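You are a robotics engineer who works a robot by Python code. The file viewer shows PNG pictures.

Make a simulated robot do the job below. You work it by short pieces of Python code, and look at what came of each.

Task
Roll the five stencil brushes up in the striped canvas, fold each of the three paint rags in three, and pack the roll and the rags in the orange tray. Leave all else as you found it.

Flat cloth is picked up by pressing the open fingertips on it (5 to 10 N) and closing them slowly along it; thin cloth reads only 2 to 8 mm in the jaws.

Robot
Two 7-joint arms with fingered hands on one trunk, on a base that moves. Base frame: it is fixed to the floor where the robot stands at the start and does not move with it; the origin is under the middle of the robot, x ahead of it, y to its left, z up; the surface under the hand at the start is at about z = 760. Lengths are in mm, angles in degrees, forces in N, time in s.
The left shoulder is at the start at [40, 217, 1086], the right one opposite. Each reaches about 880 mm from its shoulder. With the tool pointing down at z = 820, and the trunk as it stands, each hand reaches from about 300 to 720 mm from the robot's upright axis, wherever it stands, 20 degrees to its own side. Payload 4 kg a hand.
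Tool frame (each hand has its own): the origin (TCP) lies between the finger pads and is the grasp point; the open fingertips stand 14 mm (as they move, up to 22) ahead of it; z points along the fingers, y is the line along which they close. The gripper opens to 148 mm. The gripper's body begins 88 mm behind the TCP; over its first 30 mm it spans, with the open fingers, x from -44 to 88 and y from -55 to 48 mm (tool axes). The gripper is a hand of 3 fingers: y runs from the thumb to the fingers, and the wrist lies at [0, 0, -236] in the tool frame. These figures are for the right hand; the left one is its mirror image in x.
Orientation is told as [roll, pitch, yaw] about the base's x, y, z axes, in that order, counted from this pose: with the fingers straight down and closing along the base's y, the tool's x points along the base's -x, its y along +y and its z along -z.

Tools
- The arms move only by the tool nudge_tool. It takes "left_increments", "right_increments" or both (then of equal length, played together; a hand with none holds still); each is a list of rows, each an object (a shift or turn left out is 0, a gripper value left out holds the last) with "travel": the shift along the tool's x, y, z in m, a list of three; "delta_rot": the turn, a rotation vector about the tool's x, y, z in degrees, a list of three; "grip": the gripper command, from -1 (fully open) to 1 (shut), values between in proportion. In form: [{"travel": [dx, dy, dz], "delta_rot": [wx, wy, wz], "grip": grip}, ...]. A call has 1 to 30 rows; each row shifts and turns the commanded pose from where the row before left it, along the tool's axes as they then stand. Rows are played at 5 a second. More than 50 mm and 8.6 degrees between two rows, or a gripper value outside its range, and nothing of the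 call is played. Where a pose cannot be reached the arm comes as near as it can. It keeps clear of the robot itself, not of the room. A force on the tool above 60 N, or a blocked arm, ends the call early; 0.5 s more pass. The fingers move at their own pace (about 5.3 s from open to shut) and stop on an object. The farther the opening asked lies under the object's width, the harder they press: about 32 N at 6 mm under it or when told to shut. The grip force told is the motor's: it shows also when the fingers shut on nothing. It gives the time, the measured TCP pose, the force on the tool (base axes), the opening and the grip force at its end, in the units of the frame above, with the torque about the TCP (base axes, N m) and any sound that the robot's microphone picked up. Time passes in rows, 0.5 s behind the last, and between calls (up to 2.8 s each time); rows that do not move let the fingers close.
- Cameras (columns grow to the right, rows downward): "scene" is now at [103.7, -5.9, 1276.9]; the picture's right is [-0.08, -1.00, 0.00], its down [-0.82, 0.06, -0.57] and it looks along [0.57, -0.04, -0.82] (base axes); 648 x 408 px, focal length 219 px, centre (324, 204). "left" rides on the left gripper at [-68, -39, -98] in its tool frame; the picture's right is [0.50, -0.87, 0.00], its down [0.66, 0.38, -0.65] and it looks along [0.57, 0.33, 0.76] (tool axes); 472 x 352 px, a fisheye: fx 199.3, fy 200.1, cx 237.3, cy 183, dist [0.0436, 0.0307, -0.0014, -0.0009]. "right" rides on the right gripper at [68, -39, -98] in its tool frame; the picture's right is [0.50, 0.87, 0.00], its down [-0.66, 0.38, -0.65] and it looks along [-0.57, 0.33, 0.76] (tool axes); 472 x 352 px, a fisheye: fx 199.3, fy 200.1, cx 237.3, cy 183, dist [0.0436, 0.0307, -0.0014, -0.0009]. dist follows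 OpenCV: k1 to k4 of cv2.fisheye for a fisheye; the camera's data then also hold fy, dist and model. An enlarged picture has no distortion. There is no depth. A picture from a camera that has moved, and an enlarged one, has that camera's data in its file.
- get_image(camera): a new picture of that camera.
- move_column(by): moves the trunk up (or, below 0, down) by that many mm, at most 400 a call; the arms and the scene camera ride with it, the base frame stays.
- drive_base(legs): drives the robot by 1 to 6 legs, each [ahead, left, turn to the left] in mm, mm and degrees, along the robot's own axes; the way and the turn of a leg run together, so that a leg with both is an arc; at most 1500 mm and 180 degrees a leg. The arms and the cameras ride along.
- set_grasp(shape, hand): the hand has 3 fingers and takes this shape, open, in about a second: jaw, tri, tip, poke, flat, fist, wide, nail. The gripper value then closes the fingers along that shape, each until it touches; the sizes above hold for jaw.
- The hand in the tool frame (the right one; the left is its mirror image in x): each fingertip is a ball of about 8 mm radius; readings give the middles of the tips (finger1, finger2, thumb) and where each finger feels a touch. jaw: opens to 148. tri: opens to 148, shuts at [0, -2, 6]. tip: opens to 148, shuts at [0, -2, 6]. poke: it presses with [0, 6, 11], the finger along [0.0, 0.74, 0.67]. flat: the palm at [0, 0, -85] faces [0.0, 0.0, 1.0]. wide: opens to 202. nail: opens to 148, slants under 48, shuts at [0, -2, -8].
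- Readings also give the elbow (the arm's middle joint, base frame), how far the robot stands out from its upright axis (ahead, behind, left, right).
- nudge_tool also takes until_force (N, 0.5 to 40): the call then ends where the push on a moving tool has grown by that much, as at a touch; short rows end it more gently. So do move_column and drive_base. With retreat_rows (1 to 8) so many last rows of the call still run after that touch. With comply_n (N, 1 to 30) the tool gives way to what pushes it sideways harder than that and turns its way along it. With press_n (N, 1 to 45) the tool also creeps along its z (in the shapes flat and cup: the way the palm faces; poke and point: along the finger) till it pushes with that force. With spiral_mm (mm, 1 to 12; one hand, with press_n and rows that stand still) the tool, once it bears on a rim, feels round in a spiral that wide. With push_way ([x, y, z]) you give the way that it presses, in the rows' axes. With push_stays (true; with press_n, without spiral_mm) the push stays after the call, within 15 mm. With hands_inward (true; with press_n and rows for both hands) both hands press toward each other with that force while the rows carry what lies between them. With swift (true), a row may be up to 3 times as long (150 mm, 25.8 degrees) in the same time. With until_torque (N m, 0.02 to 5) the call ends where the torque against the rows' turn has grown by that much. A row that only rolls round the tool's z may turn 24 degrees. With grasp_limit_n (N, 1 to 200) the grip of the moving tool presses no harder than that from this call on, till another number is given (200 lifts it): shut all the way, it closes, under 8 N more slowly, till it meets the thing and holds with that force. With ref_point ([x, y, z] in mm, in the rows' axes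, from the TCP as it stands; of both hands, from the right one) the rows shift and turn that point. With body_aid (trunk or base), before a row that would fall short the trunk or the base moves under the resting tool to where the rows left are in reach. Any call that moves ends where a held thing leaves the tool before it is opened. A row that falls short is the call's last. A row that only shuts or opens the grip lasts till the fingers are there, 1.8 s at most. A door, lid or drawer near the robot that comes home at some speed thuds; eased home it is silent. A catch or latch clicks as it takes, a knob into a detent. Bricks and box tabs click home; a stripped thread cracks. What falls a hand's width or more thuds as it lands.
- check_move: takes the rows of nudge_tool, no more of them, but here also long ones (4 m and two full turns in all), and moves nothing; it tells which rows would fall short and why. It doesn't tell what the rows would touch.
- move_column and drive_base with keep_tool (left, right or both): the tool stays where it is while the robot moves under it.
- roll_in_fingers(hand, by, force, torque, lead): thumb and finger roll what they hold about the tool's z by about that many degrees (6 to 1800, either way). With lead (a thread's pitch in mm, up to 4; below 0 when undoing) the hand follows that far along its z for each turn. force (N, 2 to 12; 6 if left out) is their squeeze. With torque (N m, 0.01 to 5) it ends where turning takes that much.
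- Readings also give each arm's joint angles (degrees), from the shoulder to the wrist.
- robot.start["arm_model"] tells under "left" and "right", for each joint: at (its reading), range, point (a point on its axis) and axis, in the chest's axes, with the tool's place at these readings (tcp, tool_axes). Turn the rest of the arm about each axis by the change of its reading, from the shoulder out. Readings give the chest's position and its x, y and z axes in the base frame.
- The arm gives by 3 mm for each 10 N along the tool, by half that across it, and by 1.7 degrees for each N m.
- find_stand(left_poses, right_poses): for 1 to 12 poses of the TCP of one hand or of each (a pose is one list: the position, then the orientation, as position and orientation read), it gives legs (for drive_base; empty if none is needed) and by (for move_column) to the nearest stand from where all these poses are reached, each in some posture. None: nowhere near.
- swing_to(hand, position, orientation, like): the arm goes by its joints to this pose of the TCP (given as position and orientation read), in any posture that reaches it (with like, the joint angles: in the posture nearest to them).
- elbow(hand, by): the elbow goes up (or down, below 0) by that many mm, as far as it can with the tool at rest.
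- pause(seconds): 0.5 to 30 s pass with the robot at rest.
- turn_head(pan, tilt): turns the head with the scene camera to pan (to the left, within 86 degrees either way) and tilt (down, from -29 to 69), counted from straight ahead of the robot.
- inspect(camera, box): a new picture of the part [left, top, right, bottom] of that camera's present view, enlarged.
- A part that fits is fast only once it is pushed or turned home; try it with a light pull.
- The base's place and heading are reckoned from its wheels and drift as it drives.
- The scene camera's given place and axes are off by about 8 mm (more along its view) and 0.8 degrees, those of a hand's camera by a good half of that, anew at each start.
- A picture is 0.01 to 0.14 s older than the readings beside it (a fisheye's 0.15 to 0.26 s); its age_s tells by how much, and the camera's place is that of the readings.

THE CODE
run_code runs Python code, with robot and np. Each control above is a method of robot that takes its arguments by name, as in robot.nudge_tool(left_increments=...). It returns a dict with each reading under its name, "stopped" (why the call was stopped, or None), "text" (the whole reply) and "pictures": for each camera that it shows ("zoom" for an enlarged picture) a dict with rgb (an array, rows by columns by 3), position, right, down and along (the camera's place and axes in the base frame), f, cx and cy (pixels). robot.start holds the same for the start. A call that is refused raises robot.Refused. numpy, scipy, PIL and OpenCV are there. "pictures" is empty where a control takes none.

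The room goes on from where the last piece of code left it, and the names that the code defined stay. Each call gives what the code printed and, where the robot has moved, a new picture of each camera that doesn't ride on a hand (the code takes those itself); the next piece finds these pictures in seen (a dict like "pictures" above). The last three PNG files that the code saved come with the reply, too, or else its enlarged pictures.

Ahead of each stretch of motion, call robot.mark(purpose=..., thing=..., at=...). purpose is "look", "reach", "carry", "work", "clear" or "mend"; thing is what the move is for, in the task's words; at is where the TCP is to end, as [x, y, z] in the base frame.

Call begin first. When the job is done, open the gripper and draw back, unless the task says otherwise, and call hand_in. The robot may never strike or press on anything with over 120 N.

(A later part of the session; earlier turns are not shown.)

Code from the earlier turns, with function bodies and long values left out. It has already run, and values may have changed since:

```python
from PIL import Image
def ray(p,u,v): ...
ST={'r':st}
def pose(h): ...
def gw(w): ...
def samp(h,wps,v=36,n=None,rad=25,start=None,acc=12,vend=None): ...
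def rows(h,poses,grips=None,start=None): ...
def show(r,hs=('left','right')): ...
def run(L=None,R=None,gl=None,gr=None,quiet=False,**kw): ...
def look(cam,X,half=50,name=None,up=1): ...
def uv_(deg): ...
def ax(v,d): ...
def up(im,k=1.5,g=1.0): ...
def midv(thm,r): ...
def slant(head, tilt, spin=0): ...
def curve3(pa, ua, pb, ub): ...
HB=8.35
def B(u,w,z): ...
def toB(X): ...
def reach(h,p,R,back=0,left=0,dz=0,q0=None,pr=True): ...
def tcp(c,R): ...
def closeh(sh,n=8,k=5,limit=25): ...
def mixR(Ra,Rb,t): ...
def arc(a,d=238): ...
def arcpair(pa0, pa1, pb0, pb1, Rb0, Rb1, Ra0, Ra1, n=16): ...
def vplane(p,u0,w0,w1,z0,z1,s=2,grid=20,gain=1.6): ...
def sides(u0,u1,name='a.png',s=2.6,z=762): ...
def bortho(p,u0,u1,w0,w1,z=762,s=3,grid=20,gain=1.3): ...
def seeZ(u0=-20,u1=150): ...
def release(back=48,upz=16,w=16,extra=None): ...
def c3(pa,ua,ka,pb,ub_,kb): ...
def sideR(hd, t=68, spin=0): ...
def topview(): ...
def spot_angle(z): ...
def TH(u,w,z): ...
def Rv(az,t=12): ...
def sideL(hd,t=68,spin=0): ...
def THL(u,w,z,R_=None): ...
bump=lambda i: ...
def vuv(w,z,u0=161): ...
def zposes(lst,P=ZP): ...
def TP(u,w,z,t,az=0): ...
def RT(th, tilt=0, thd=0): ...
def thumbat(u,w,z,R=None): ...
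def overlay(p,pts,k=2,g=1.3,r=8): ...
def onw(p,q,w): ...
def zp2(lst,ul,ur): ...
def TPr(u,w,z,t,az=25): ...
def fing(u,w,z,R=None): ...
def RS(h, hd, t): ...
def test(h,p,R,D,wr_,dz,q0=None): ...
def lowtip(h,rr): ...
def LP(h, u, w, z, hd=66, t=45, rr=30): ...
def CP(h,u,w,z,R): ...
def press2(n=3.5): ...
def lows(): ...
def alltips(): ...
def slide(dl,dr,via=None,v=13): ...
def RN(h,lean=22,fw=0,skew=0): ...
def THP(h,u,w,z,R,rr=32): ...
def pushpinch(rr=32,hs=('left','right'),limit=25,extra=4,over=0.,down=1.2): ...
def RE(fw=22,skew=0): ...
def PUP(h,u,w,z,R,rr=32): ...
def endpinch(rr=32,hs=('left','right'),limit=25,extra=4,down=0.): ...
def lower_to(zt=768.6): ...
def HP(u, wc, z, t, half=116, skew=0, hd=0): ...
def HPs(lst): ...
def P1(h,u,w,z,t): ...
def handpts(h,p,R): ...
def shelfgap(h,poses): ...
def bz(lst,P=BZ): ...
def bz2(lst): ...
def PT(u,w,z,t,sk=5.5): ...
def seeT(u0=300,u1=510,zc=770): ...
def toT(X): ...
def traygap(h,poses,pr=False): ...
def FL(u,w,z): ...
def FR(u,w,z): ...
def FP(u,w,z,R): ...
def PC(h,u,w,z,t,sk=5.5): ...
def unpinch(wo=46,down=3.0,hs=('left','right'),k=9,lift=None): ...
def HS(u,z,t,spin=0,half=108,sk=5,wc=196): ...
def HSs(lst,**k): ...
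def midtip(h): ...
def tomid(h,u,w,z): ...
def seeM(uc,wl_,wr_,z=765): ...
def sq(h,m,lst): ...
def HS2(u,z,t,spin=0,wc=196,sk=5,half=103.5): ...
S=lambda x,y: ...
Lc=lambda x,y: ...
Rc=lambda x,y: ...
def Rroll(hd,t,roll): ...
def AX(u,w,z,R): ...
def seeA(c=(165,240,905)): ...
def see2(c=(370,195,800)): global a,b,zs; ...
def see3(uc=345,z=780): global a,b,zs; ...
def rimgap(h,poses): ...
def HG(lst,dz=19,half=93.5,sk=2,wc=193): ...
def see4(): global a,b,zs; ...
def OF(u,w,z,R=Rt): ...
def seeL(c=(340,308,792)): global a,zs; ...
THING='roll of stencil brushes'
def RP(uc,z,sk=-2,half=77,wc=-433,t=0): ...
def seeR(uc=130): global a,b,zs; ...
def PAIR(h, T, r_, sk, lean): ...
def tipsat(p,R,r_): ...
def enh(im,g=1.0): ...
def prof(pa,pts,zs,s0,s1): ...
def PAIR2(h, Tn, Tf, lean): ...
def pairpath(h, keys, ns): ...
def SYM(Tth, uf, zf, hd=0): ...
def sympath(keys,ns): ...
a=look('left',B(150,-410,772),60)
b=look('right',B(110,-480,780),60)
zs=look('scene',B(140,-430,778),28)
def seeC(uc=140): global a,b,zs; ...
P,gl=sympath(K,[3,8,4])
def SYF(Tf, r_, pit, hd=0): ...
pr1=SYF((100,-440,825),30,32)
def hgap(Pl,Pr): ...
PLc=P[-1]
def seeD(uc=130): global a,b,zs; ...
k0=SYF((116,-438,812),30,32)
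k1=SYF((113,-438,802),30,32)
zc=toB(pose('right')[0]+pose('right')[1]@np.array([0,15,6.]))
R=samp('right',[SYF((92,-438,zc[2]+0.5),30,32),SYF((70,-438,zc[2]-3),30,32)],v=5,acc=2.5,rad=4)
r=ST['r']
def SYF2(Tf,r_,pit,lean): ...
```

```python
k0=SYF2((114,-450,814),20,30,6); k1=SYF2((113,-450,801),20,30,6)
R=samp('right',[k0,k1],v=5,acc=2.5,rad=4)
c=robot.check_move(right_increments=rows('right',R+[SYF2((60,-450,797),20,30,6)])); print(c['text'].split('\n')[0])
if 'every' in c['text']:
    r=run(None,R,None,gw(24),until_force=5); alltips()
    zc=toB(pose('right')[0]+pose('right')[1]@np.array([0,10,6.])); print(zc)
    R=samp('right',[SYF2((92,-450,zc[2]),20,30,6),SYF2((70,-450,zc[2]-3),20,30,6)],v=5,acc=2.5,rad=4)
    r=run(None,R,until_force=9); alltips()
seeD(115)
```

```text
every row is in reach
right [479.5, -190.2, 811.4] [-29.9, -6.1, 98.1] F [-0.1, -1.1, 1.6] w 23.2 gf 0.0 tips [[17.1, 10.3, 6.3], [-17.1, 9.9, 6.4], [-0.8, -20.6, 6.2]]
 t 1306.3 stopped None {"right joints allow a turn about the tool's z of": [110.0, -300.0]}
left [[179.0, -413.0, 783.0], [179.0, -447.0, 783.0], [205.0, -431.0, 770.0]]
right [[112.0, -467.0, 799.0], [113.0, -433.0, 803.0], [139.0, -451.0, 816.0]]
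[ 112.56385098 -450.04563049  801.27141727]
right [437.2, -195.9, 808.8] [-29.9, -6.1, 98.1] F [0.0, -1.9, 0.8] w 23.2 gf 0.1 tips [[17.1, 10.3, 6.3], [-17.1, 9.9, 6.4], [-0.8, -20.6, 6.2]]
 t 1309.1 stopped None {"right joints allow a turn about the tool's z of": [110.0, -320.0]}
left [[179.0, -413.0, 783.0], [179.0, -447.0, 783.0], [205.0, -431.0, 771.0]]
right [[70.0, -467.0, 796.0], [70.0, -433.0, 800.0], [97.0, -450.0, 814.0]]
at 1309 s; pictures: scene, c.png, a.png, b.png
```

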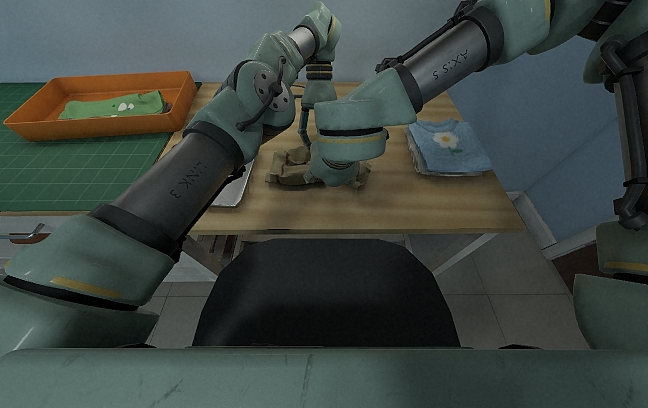

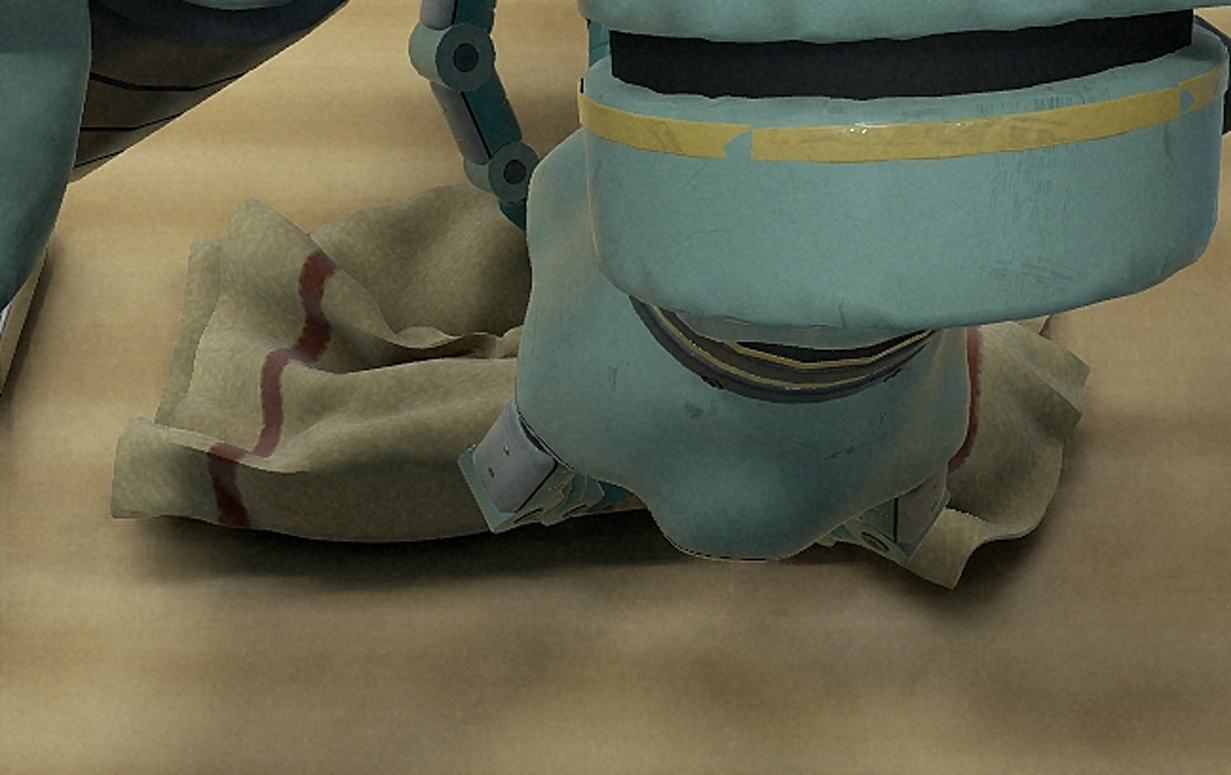

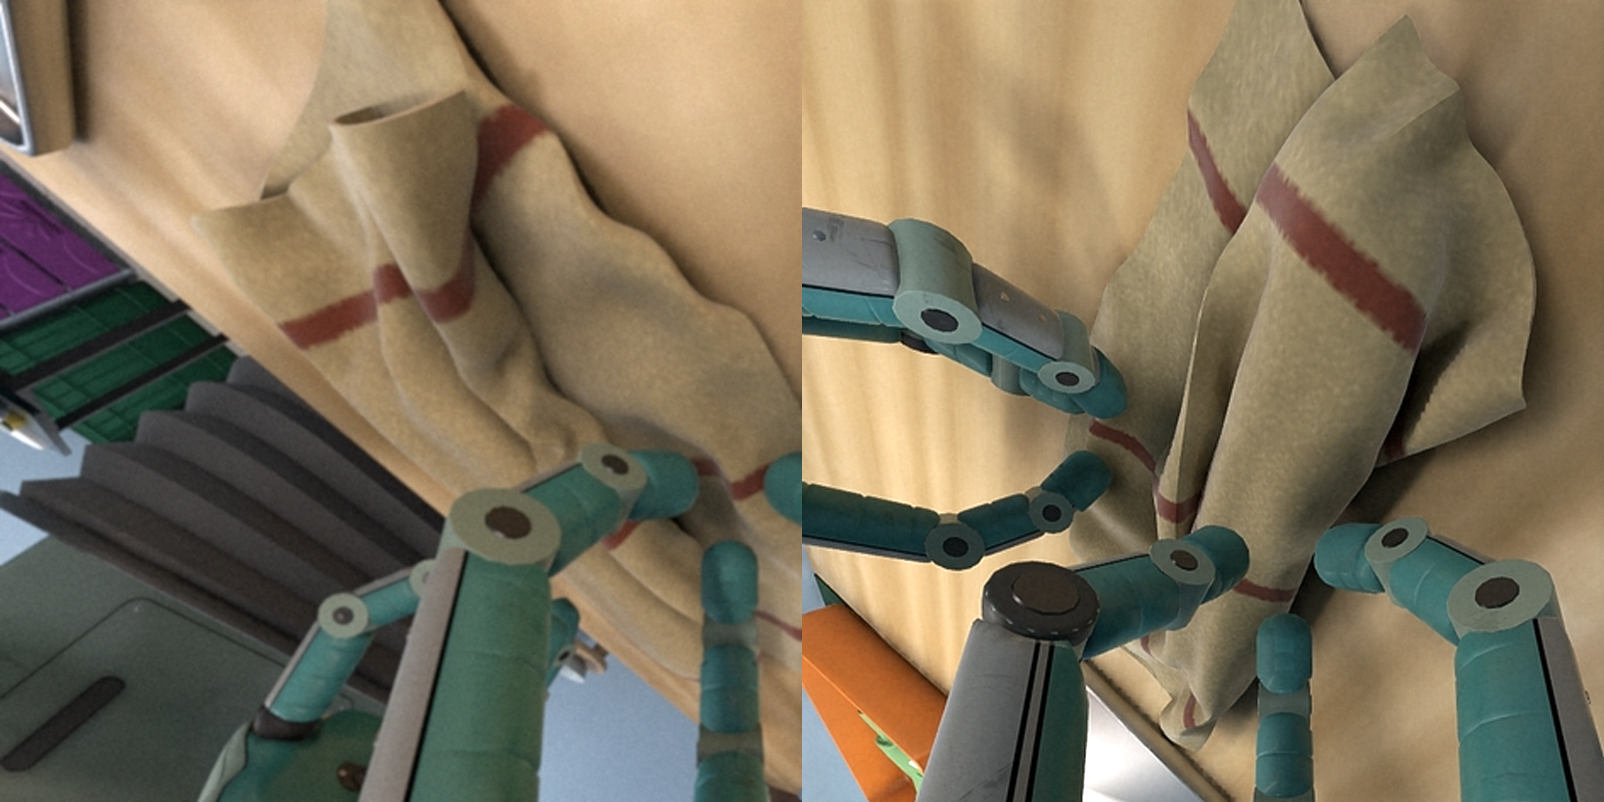

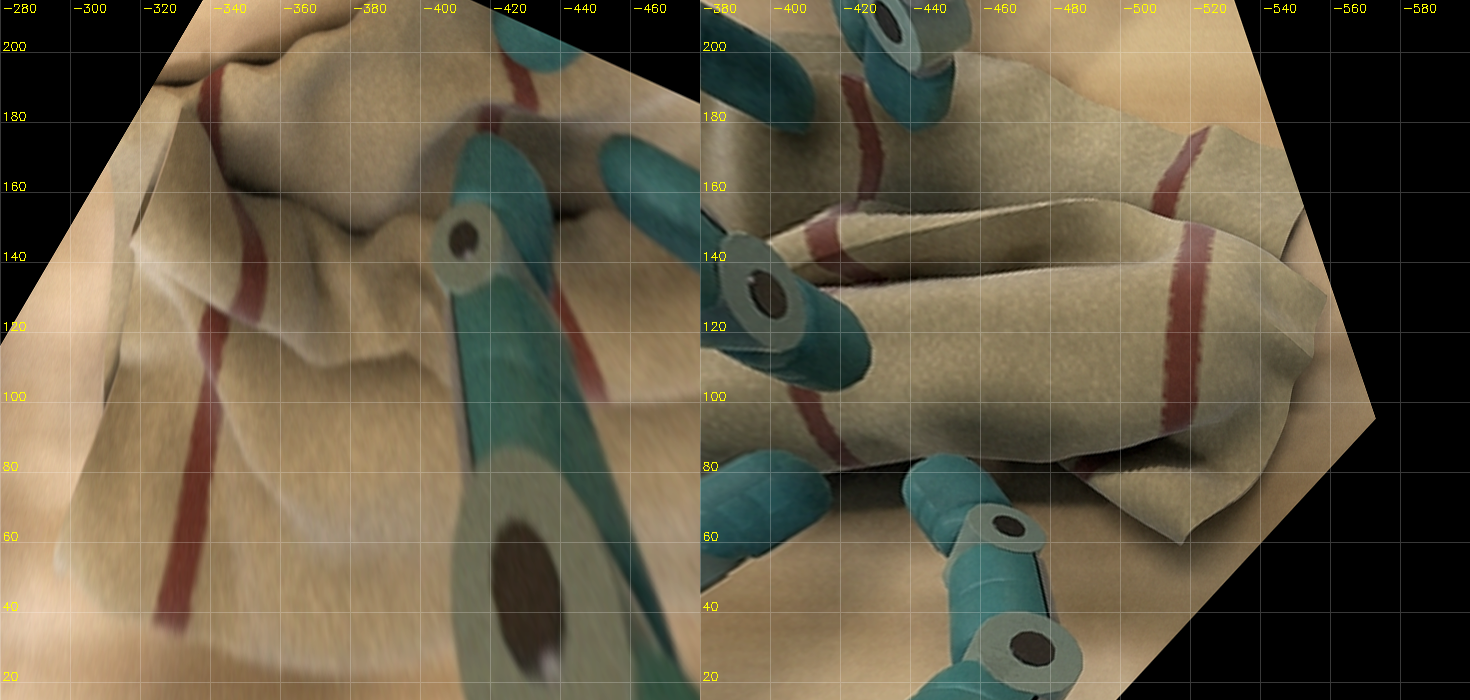

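```python
print(toB(np.array(b['position'])),toB(np.array(a['position'])))
# centre stripe lies near w=-432, right stripe near w=-522: intersect rays with those planes
def onw(p,uv,w):
    o=toB(np.array(p['position'],float)); e=toB(np.array(p['position'],float)+ray(p,*uv))-o; return (o+e*(w-o[1])/e[1]).round()
for q in [(1095,428),(1125,445),(1155,465),(1160,505),(1175,515),(1195,500),(1240,585),(1265,595),(1292,597)]: print(q,onw(b,Rc(*q),-431))
for q in [(578,548),(610,540),(630,525)]: print(q,onw(a,Lc(*q),-431))
```

```text
[  57.14528191 -530.83769181  907.18991629] [ 269.20834088 -360.92750988  853.79096299]
(1095, 428) [ 181. -431.  778.]
(1125, 445) [ 169. -431.  774.]
(1155, 465) [ 156. -431.  771.]
(1160, 505) [ 137. -431.  788.]
(1175, 515) [ 131. -431.  787.]
(1195, 500) [ 134. -431.  772.]
(1240, 585) [  95. -431.  793.]
(1265, 595) [  86. -431.  788.]
(1292, 597) [  80. -431.  779.]
(578, 548) [ 123. -431.  787.]
(610, 540) [ 139. -431.  784.]
(630, 525) [ 144. -431.  778.]
at 1309 s; pictures: none, as the robot has not moved
```

```python
k0=SYF2((100,-448,804),20,30,4); k1=SYF2((119,-448,801),20,30,4); k2=SYF2((119,-448,787),20,30,4)
R=samp('right',[k0,k1],v=14,acc=7,rad=6); R2=samp('right',[k2],v=2.5,acc=2.5,start=k1)
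c=robot.check_move(right_increments=rows('right',R+R2+[SYF2((70,-448,787),20,30,4)])); print(c['text'].split('\n')[0])
if 'every' in c['text']:
    r=run(None,R,quiet=True); r=run(None,R2,until_force=3.5); alltips()
seeD(115)
```

```text
every row is in reach
right [485.3, -187.7, 797.0] [-30.0, -3.7, 98.6] F [0.0, -1.5, 2.1] w 22.8 gf 0.1 tips [[17.1, 10.3, 6.3], [-17.1, 9.9, 6.4], [-0.8, -20.6, 6.2]]
 t 1312.7 stopped None {"right joints allow a turn about the tool's z of": [110.0, -300.0]}
left [[179.0, -413.0, 783.0], [179.0, -447.0, 783.0], [205.0, -430.0, 770.0]]
right [[119.0, -466.0, 785.0], [119.0, -432.0, 788.0], [145.0, -449.0, 802.0]]
at 1316 s; pictures: scene, c.png, a.png, b.png
```

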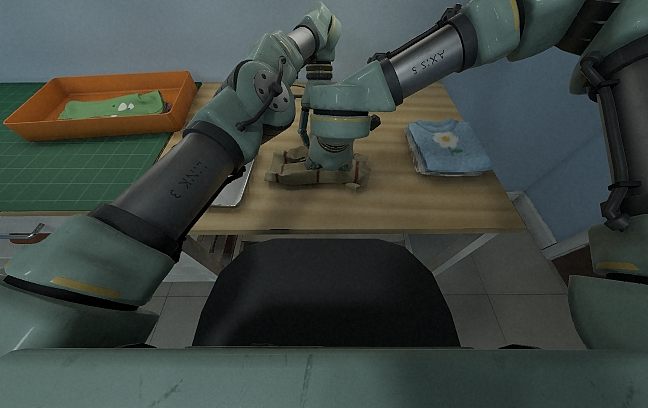

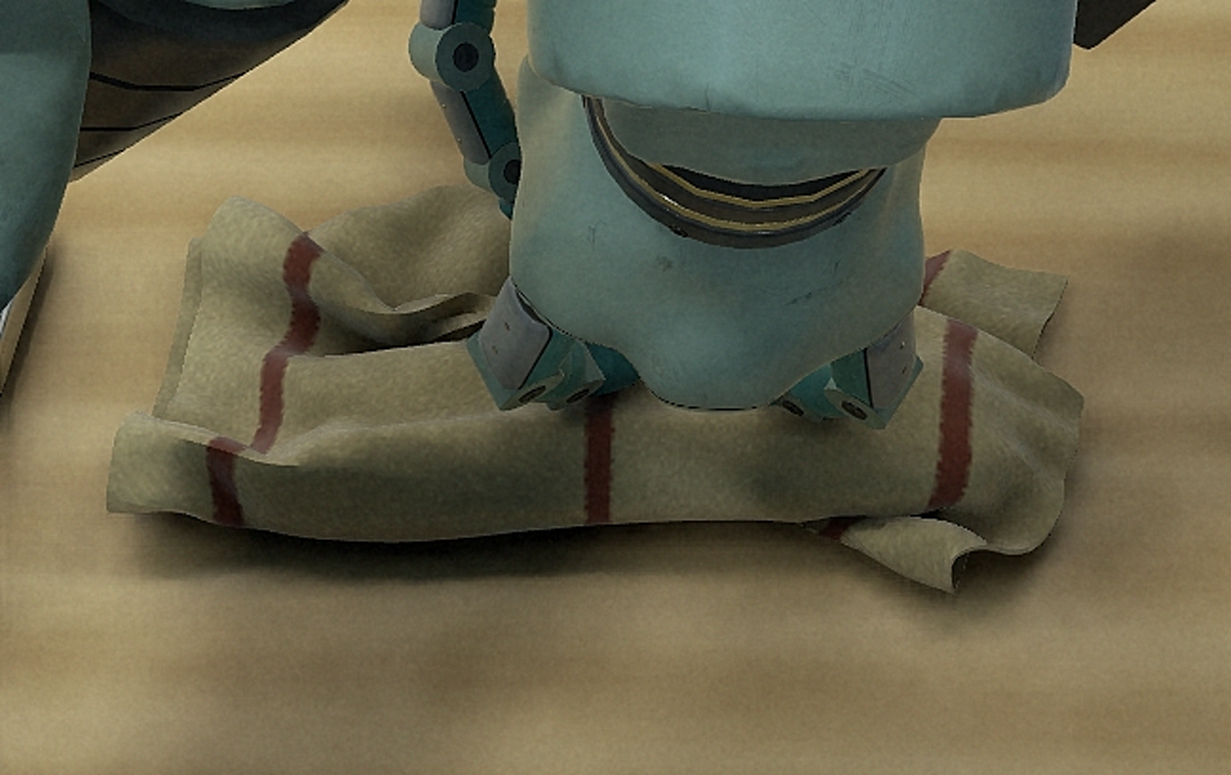

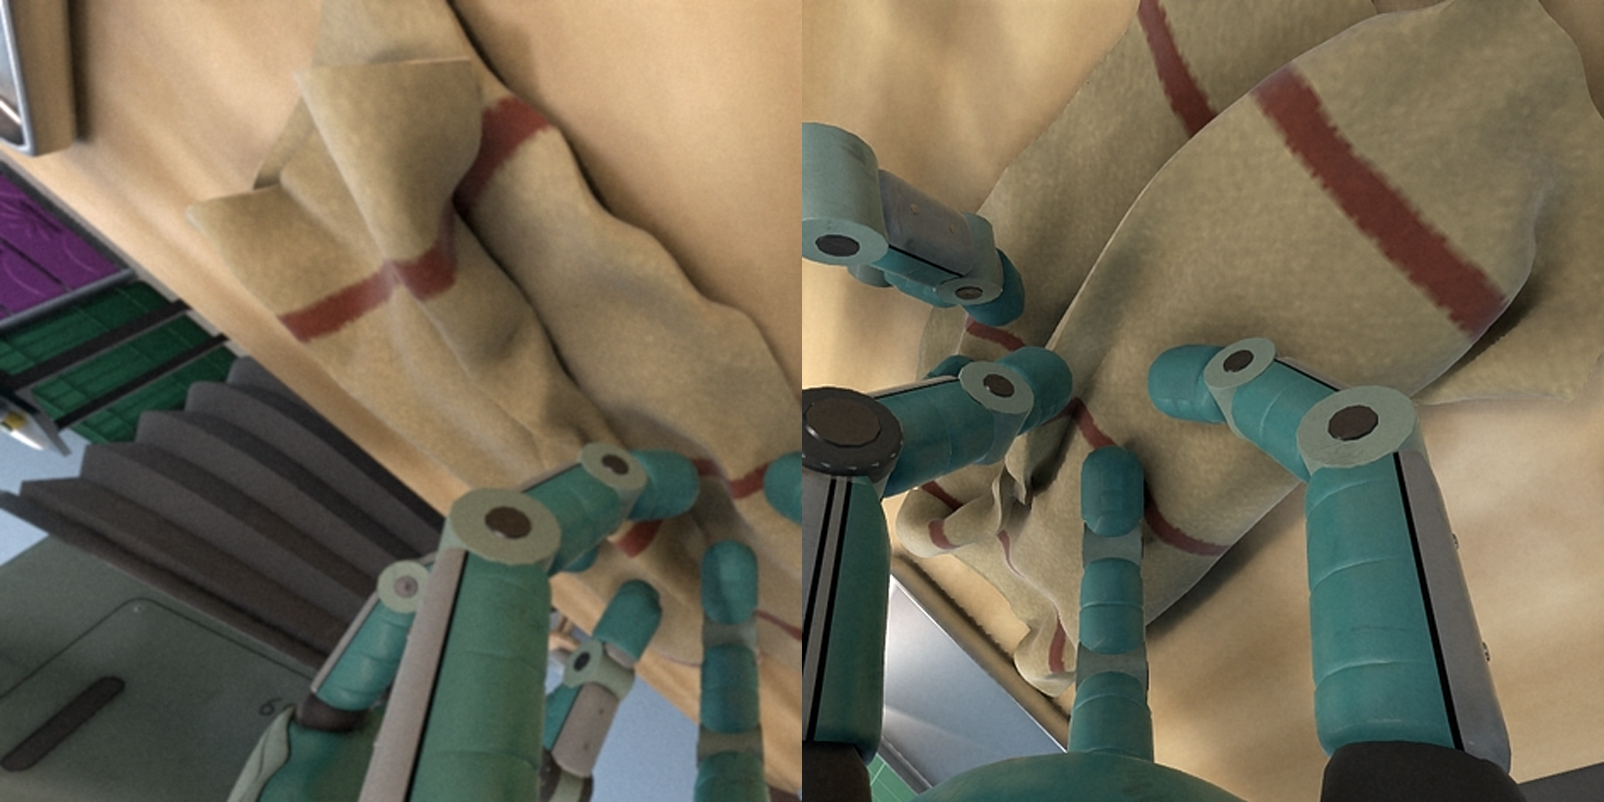

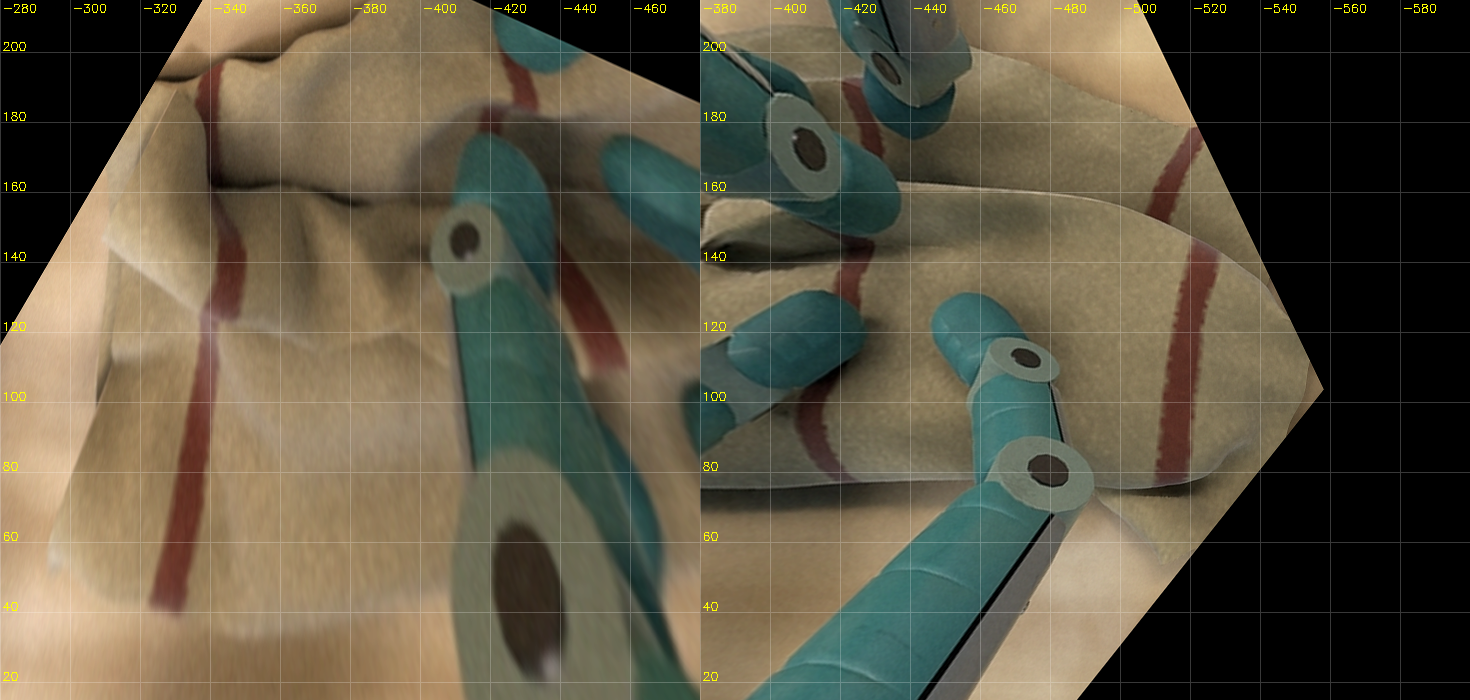

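```python
R=samp('right',[SYF2((117,-448,784),20,30,3),SYF2((74,-448,783.5),20,30,3)],v=5,acc=2.5,rad=2)
robot.mark(purpose='work',thing=THING,at=[float(x) for x in R[-1][0]])
r=run(None,R,until_force=12); alltips()
seeD(115)
```

```text
right [440.8, -191.9, 794.3] [-30.0, -3.2, 98.2] F [1.7, -1.1, 4.4] w 24.0 gf 0.1 tips [[16.8, 10.9, 6.3], [-16.7, 11.4, 6.7], [-0.8, -20.6, 6.2]]
 t 1319.0 stopped None {"right joints allow a turn about the tool's z of": [100.0, -180.0]}
left [[179.0, -413.0, 784.0], [179.0, -447.0, 783.0], [205.0, -430.0, 770.0]]
right [[73.0, -463.0, 782.0], [73.0, -430.0, 784.0], [101.0, -447.0, 799.0]]
at 1319 s; pictures: scene, c.png, a.png, b.png
```

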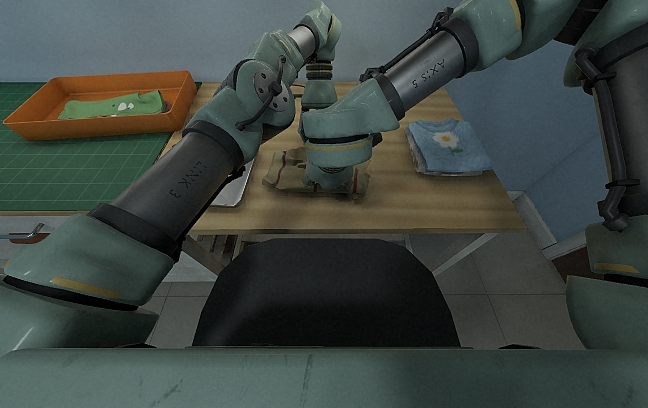

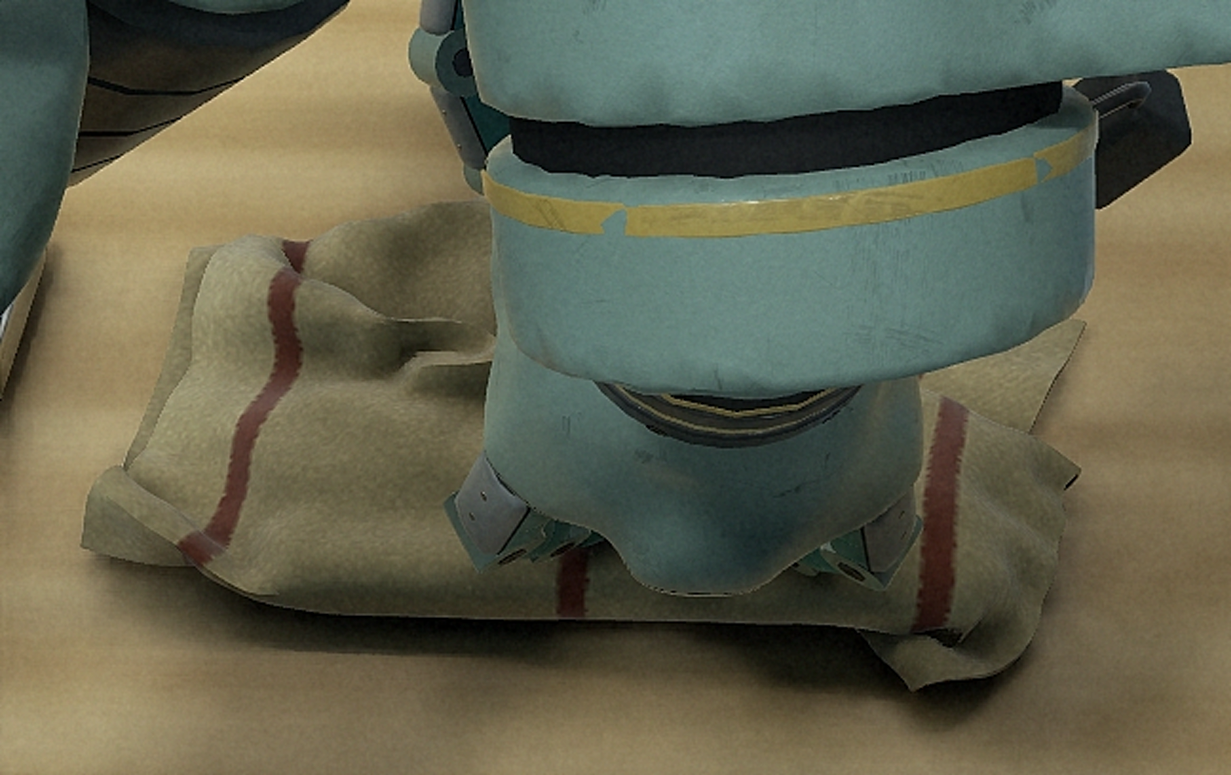

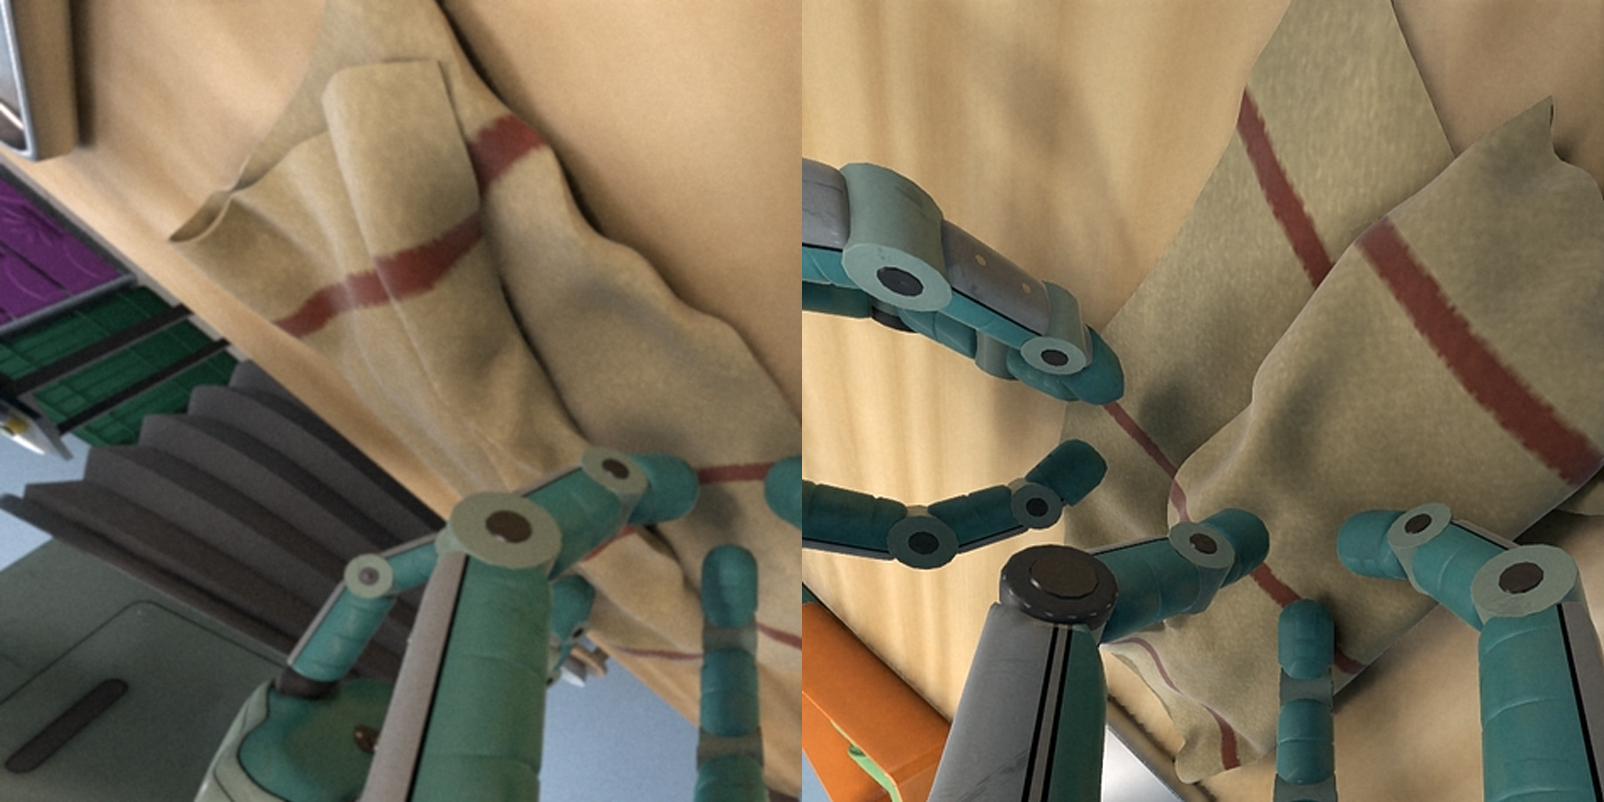

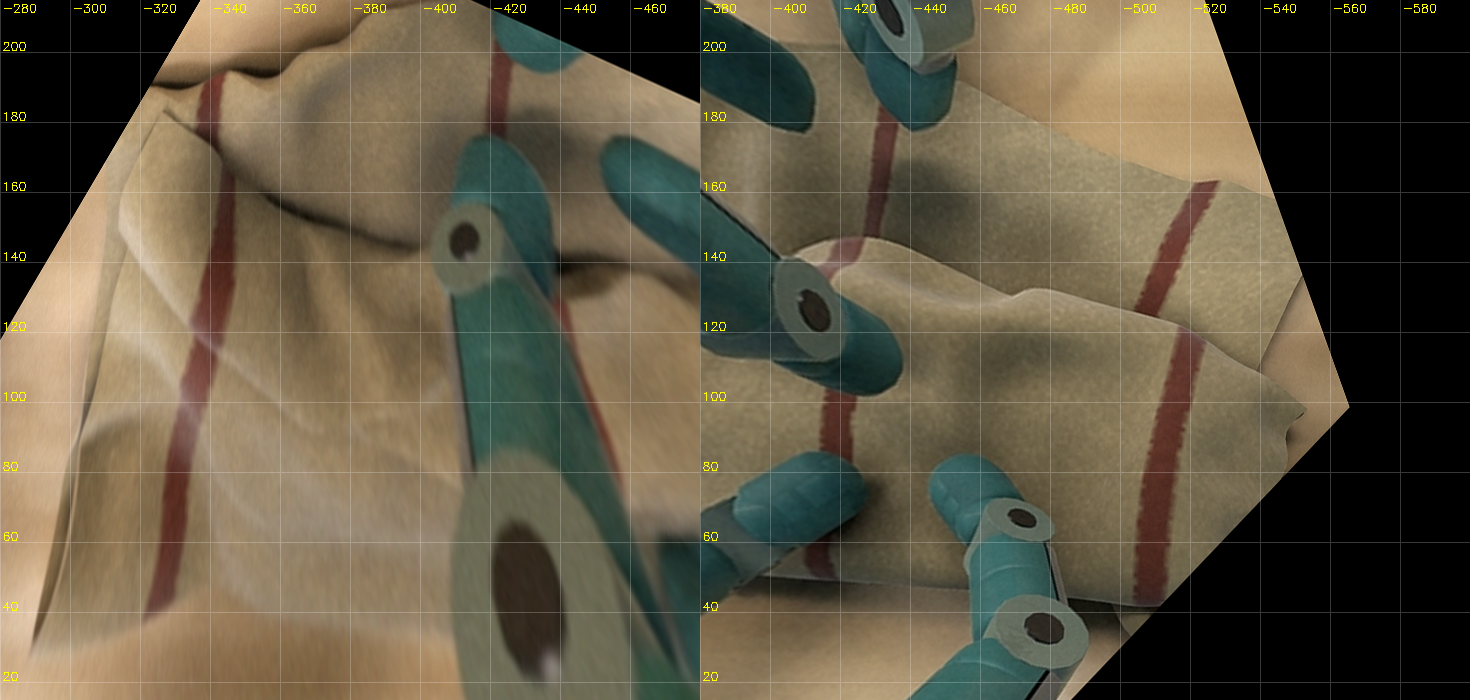

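```python
K=[((204,-429,767.0),178,781,0),((204,-429,767.0),175.5,774.5,0)]
P,gl=sympath(K,[7])
k0=SYF2((80,-445,800),24,28,3); k1=SYF2((104,-440,802),45,24,2)
R=samp('right',[k0,k1],n=7,v=10,acc=5,rad=8)
robot.mark(purpose='reach',thing=THING,at=[float(x) for x in k1[0]])
r=robot.nudge_tool(left_increments=rows('left',P,None,start=PLc),right_increments=rows('right',R,[gw(24)]*2+[gw(74)]*5)); ST['r']=r; show(r); alltips()
PLc=P[-1]
print(toB(np.array(r['left_elbow'])),r['left_joint angles'])
ks=[SYF2((105,-420,795),45,24,0),SYF2((105,-420,783),45,24,0),SYF2((55,-420,783),45,24,0)]
c=robot.check_move(right_increments=rows('right',ks)); print(c['text'].split('\n')[0][:200])
seeD(115)
```

```text
left [542.2, -158.2, 780.5] [13.9, 0.4, 98.1] F [2.1, -0.3, 6.6] w 23.6 gf 0.1 tips [[-17.2, 10.3, 6.0], [16.8, 9.6, 6.2], [0.0, -18.9, 5.4]]
right [481.3, -179.8, 815.8] [-24.3, -2.1, 98.3] F [-1.7, -2.2, 1.0] w 72.8 gf 0.0 tips [[38.6, 21.9, 6.7], [-39.1, 22.2, 5.9], [0.4, -44.6, 5.9]]
 t 1321.1 stopped None {'right_touch': [None, None, [-7.3, -70.3, -43.9]], "left joints allow a turn about the tool's z of": [180.0, -160.0], "right joints allow a turn about the tool's z of": [120.0, -260.0]}
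left [[174.0, -411.0, 777.0], [174.0, -445.0, 777.0], [202.0, -429.0, 771.0]]
right [[104.0, -479.0, 799.0], [104.0, -402.0, 803.0], [165.0, -442.0, 829.0]]
[  38.82563484 -238.1629066  1066.        ] [104.6, 2.6, -117.1, 58.8, -84.6, 102.7, 15.2]
every row is in reach
at 1321 s; pictures: scene, c.png, a.png, b.png
```

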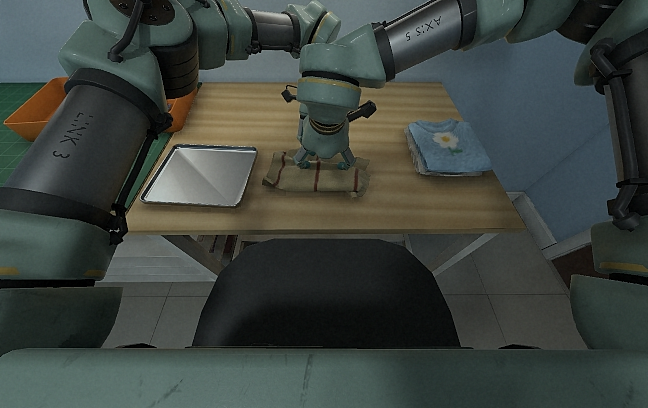

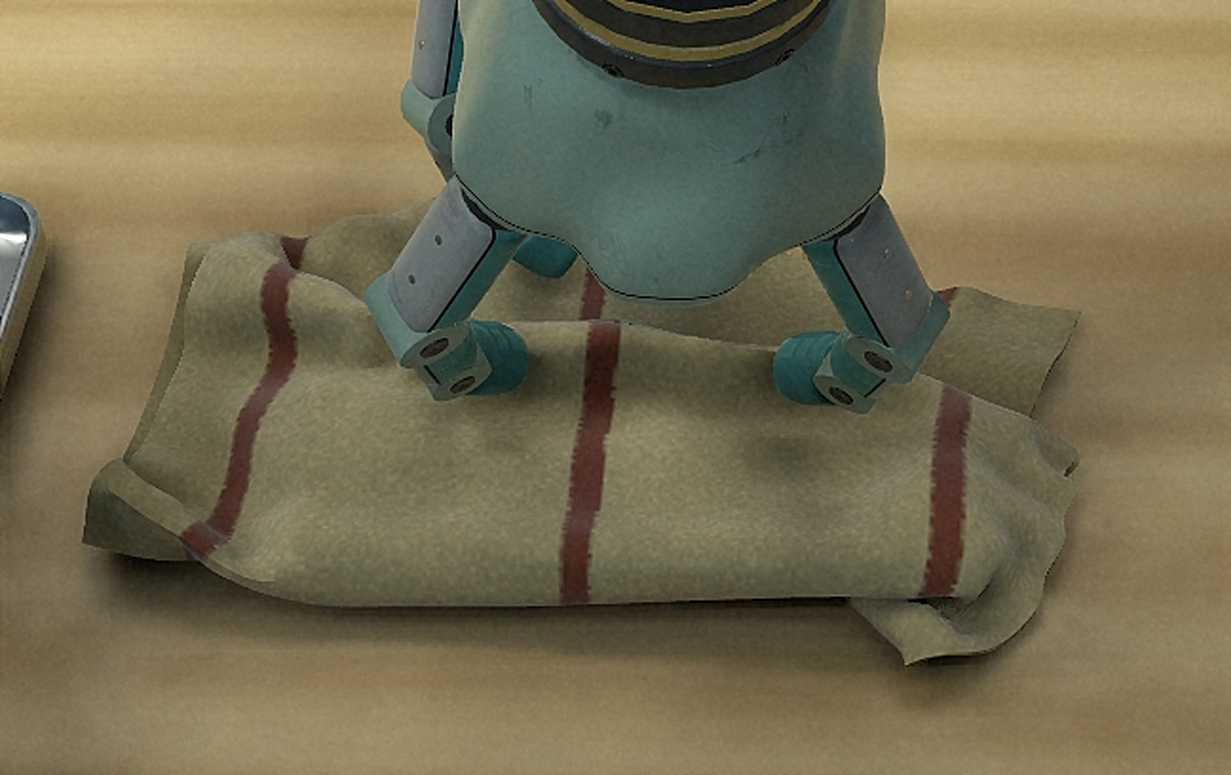

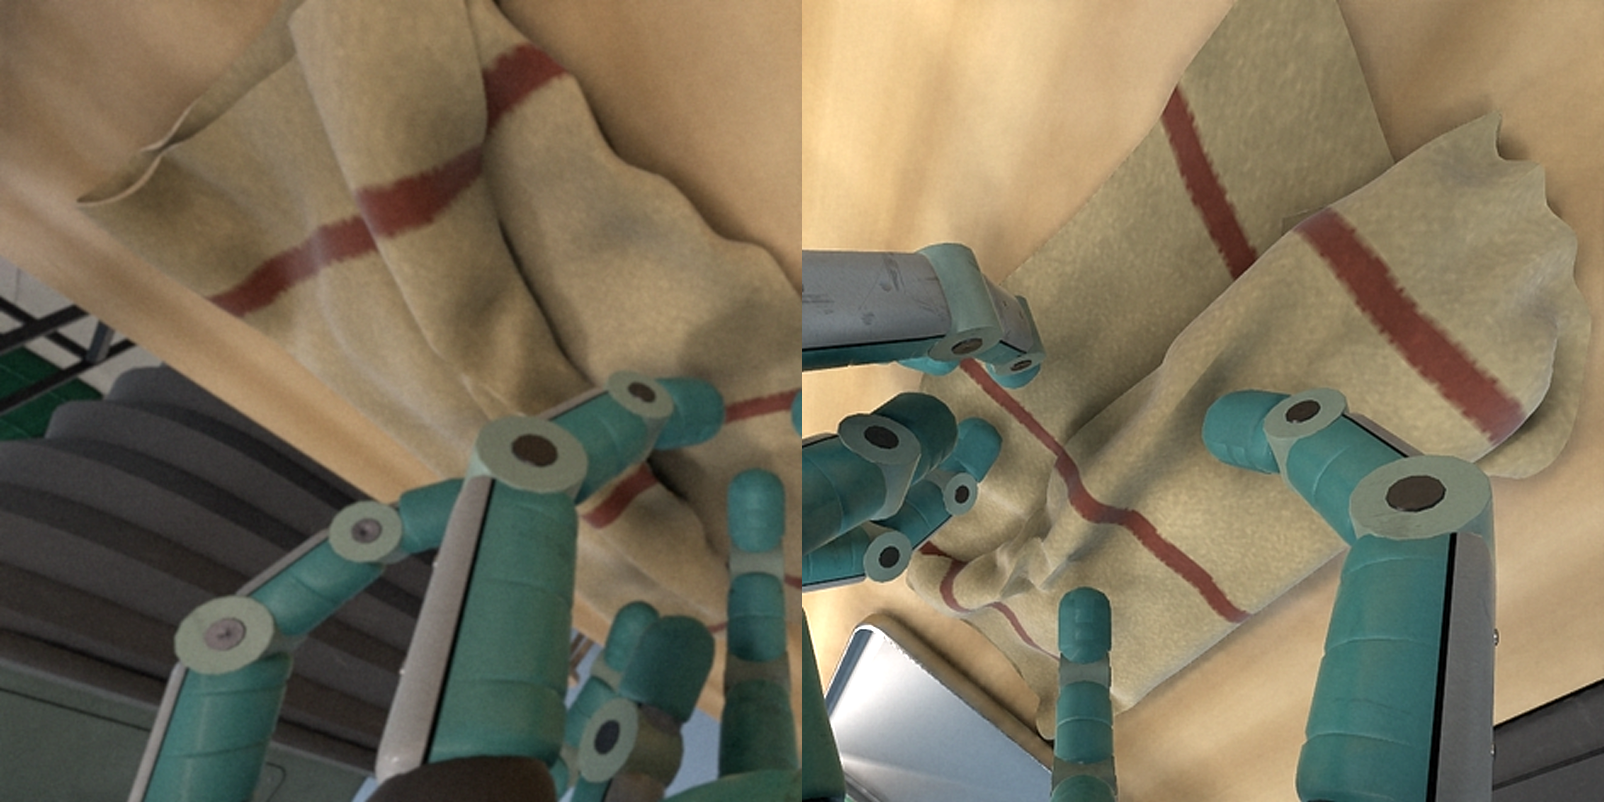

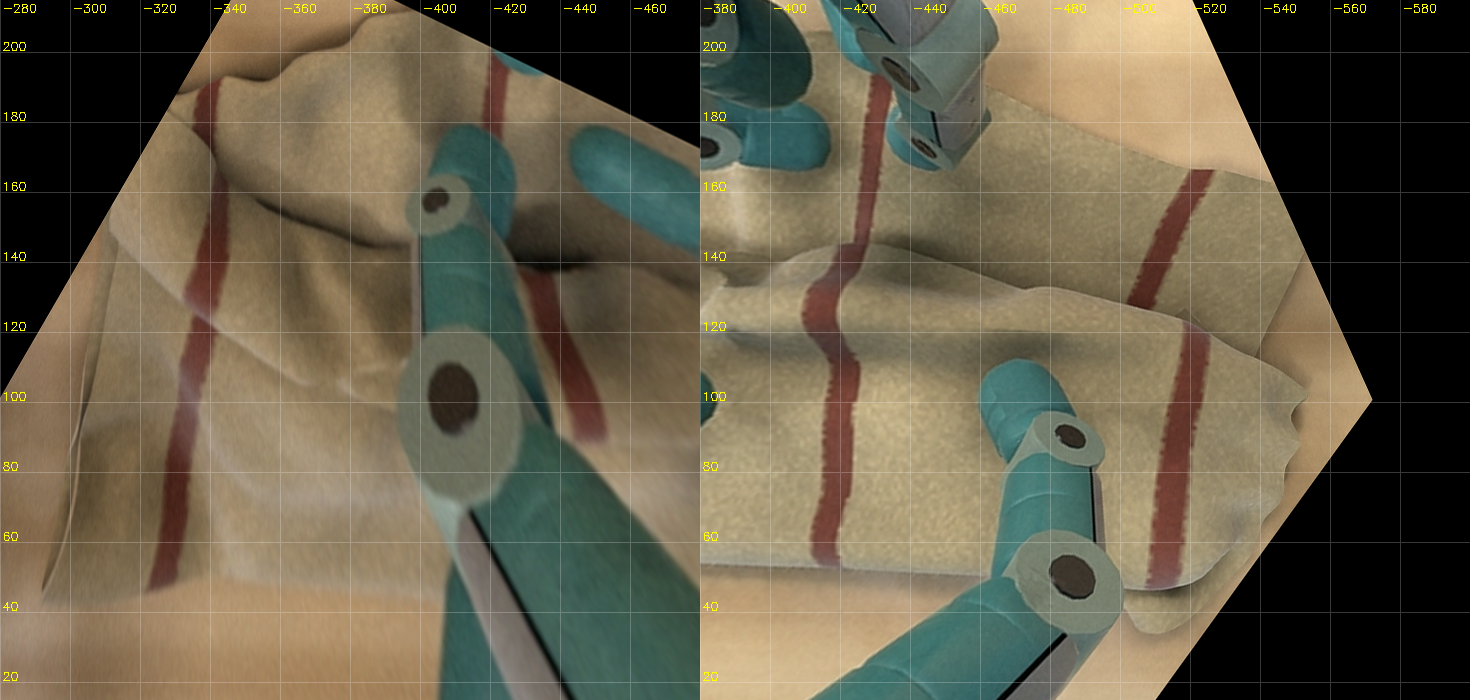

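```python
k0=SYF2((100,-432,797),38,33,0); k1=SYF2((105,-419,790),38,33,0); k2=SYF2((105,-419,783),38,33,0)
R=samp('right',[k0,k1],v=7,acc=5,rad=5); R2=samp('right',[k2],v=2.5,acc=2.5,start=k1)
c=robot.check_move(right_increments=rows('right',R+R2+[SYF2((55,-419,783),38,33,0)])); print(c['text'].split('\n')[0])
robot.mark(purpose='reach',thing=THING,at=[float(x) for x in k2[0]])
r=run(None,R,None,gw(60)); r=run(None,R2,until_force=4); alltips()
seeD(115)
```

```text
every row is in reach
right [474.6, -158.2, 805.7] [-32.7, 0.2, 98.4] F [0.5, -1.7, 1.6] w 60.0 gf 0.1 tips [[31.9, 19.0, 6.0], [-33.0, 18.3, 6.4], [-0.2, -37.5, 5.9]]
 t 1323.6 stopped None {"right joints allow a turn about the tool's z of": [110.0, -190.0]}
right [474.7, -158.0, 799.1] [-33.1, -0.3, 98.5] F [0.5, -2.4, 4.5] w 59.8 gf 0.1 tips [[32.4, 17.1, 4.9], [-33.7, 17.8, 6.6], [-0.2, -37.5, 5.9]]
 t 1325.0 stopped None {'right_touch': [[30.5, 20.9, 14.7], [-30.7, 21.5, 15.1], None], "right joints allow a turn about the tool's z of": [110.0, -170.0]}
left [[174.0, -411.0, 777.0], [174.0, -445.0, 777.0], [202.0, -429.0, 771.0]]
right [[107.0, -451.0, 785.0], [107.0, -385.0, 784.0], [153.0, -418.0, 815.0]]
at 1325 s; pictures: scene, c.png, a.png, b.png
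```

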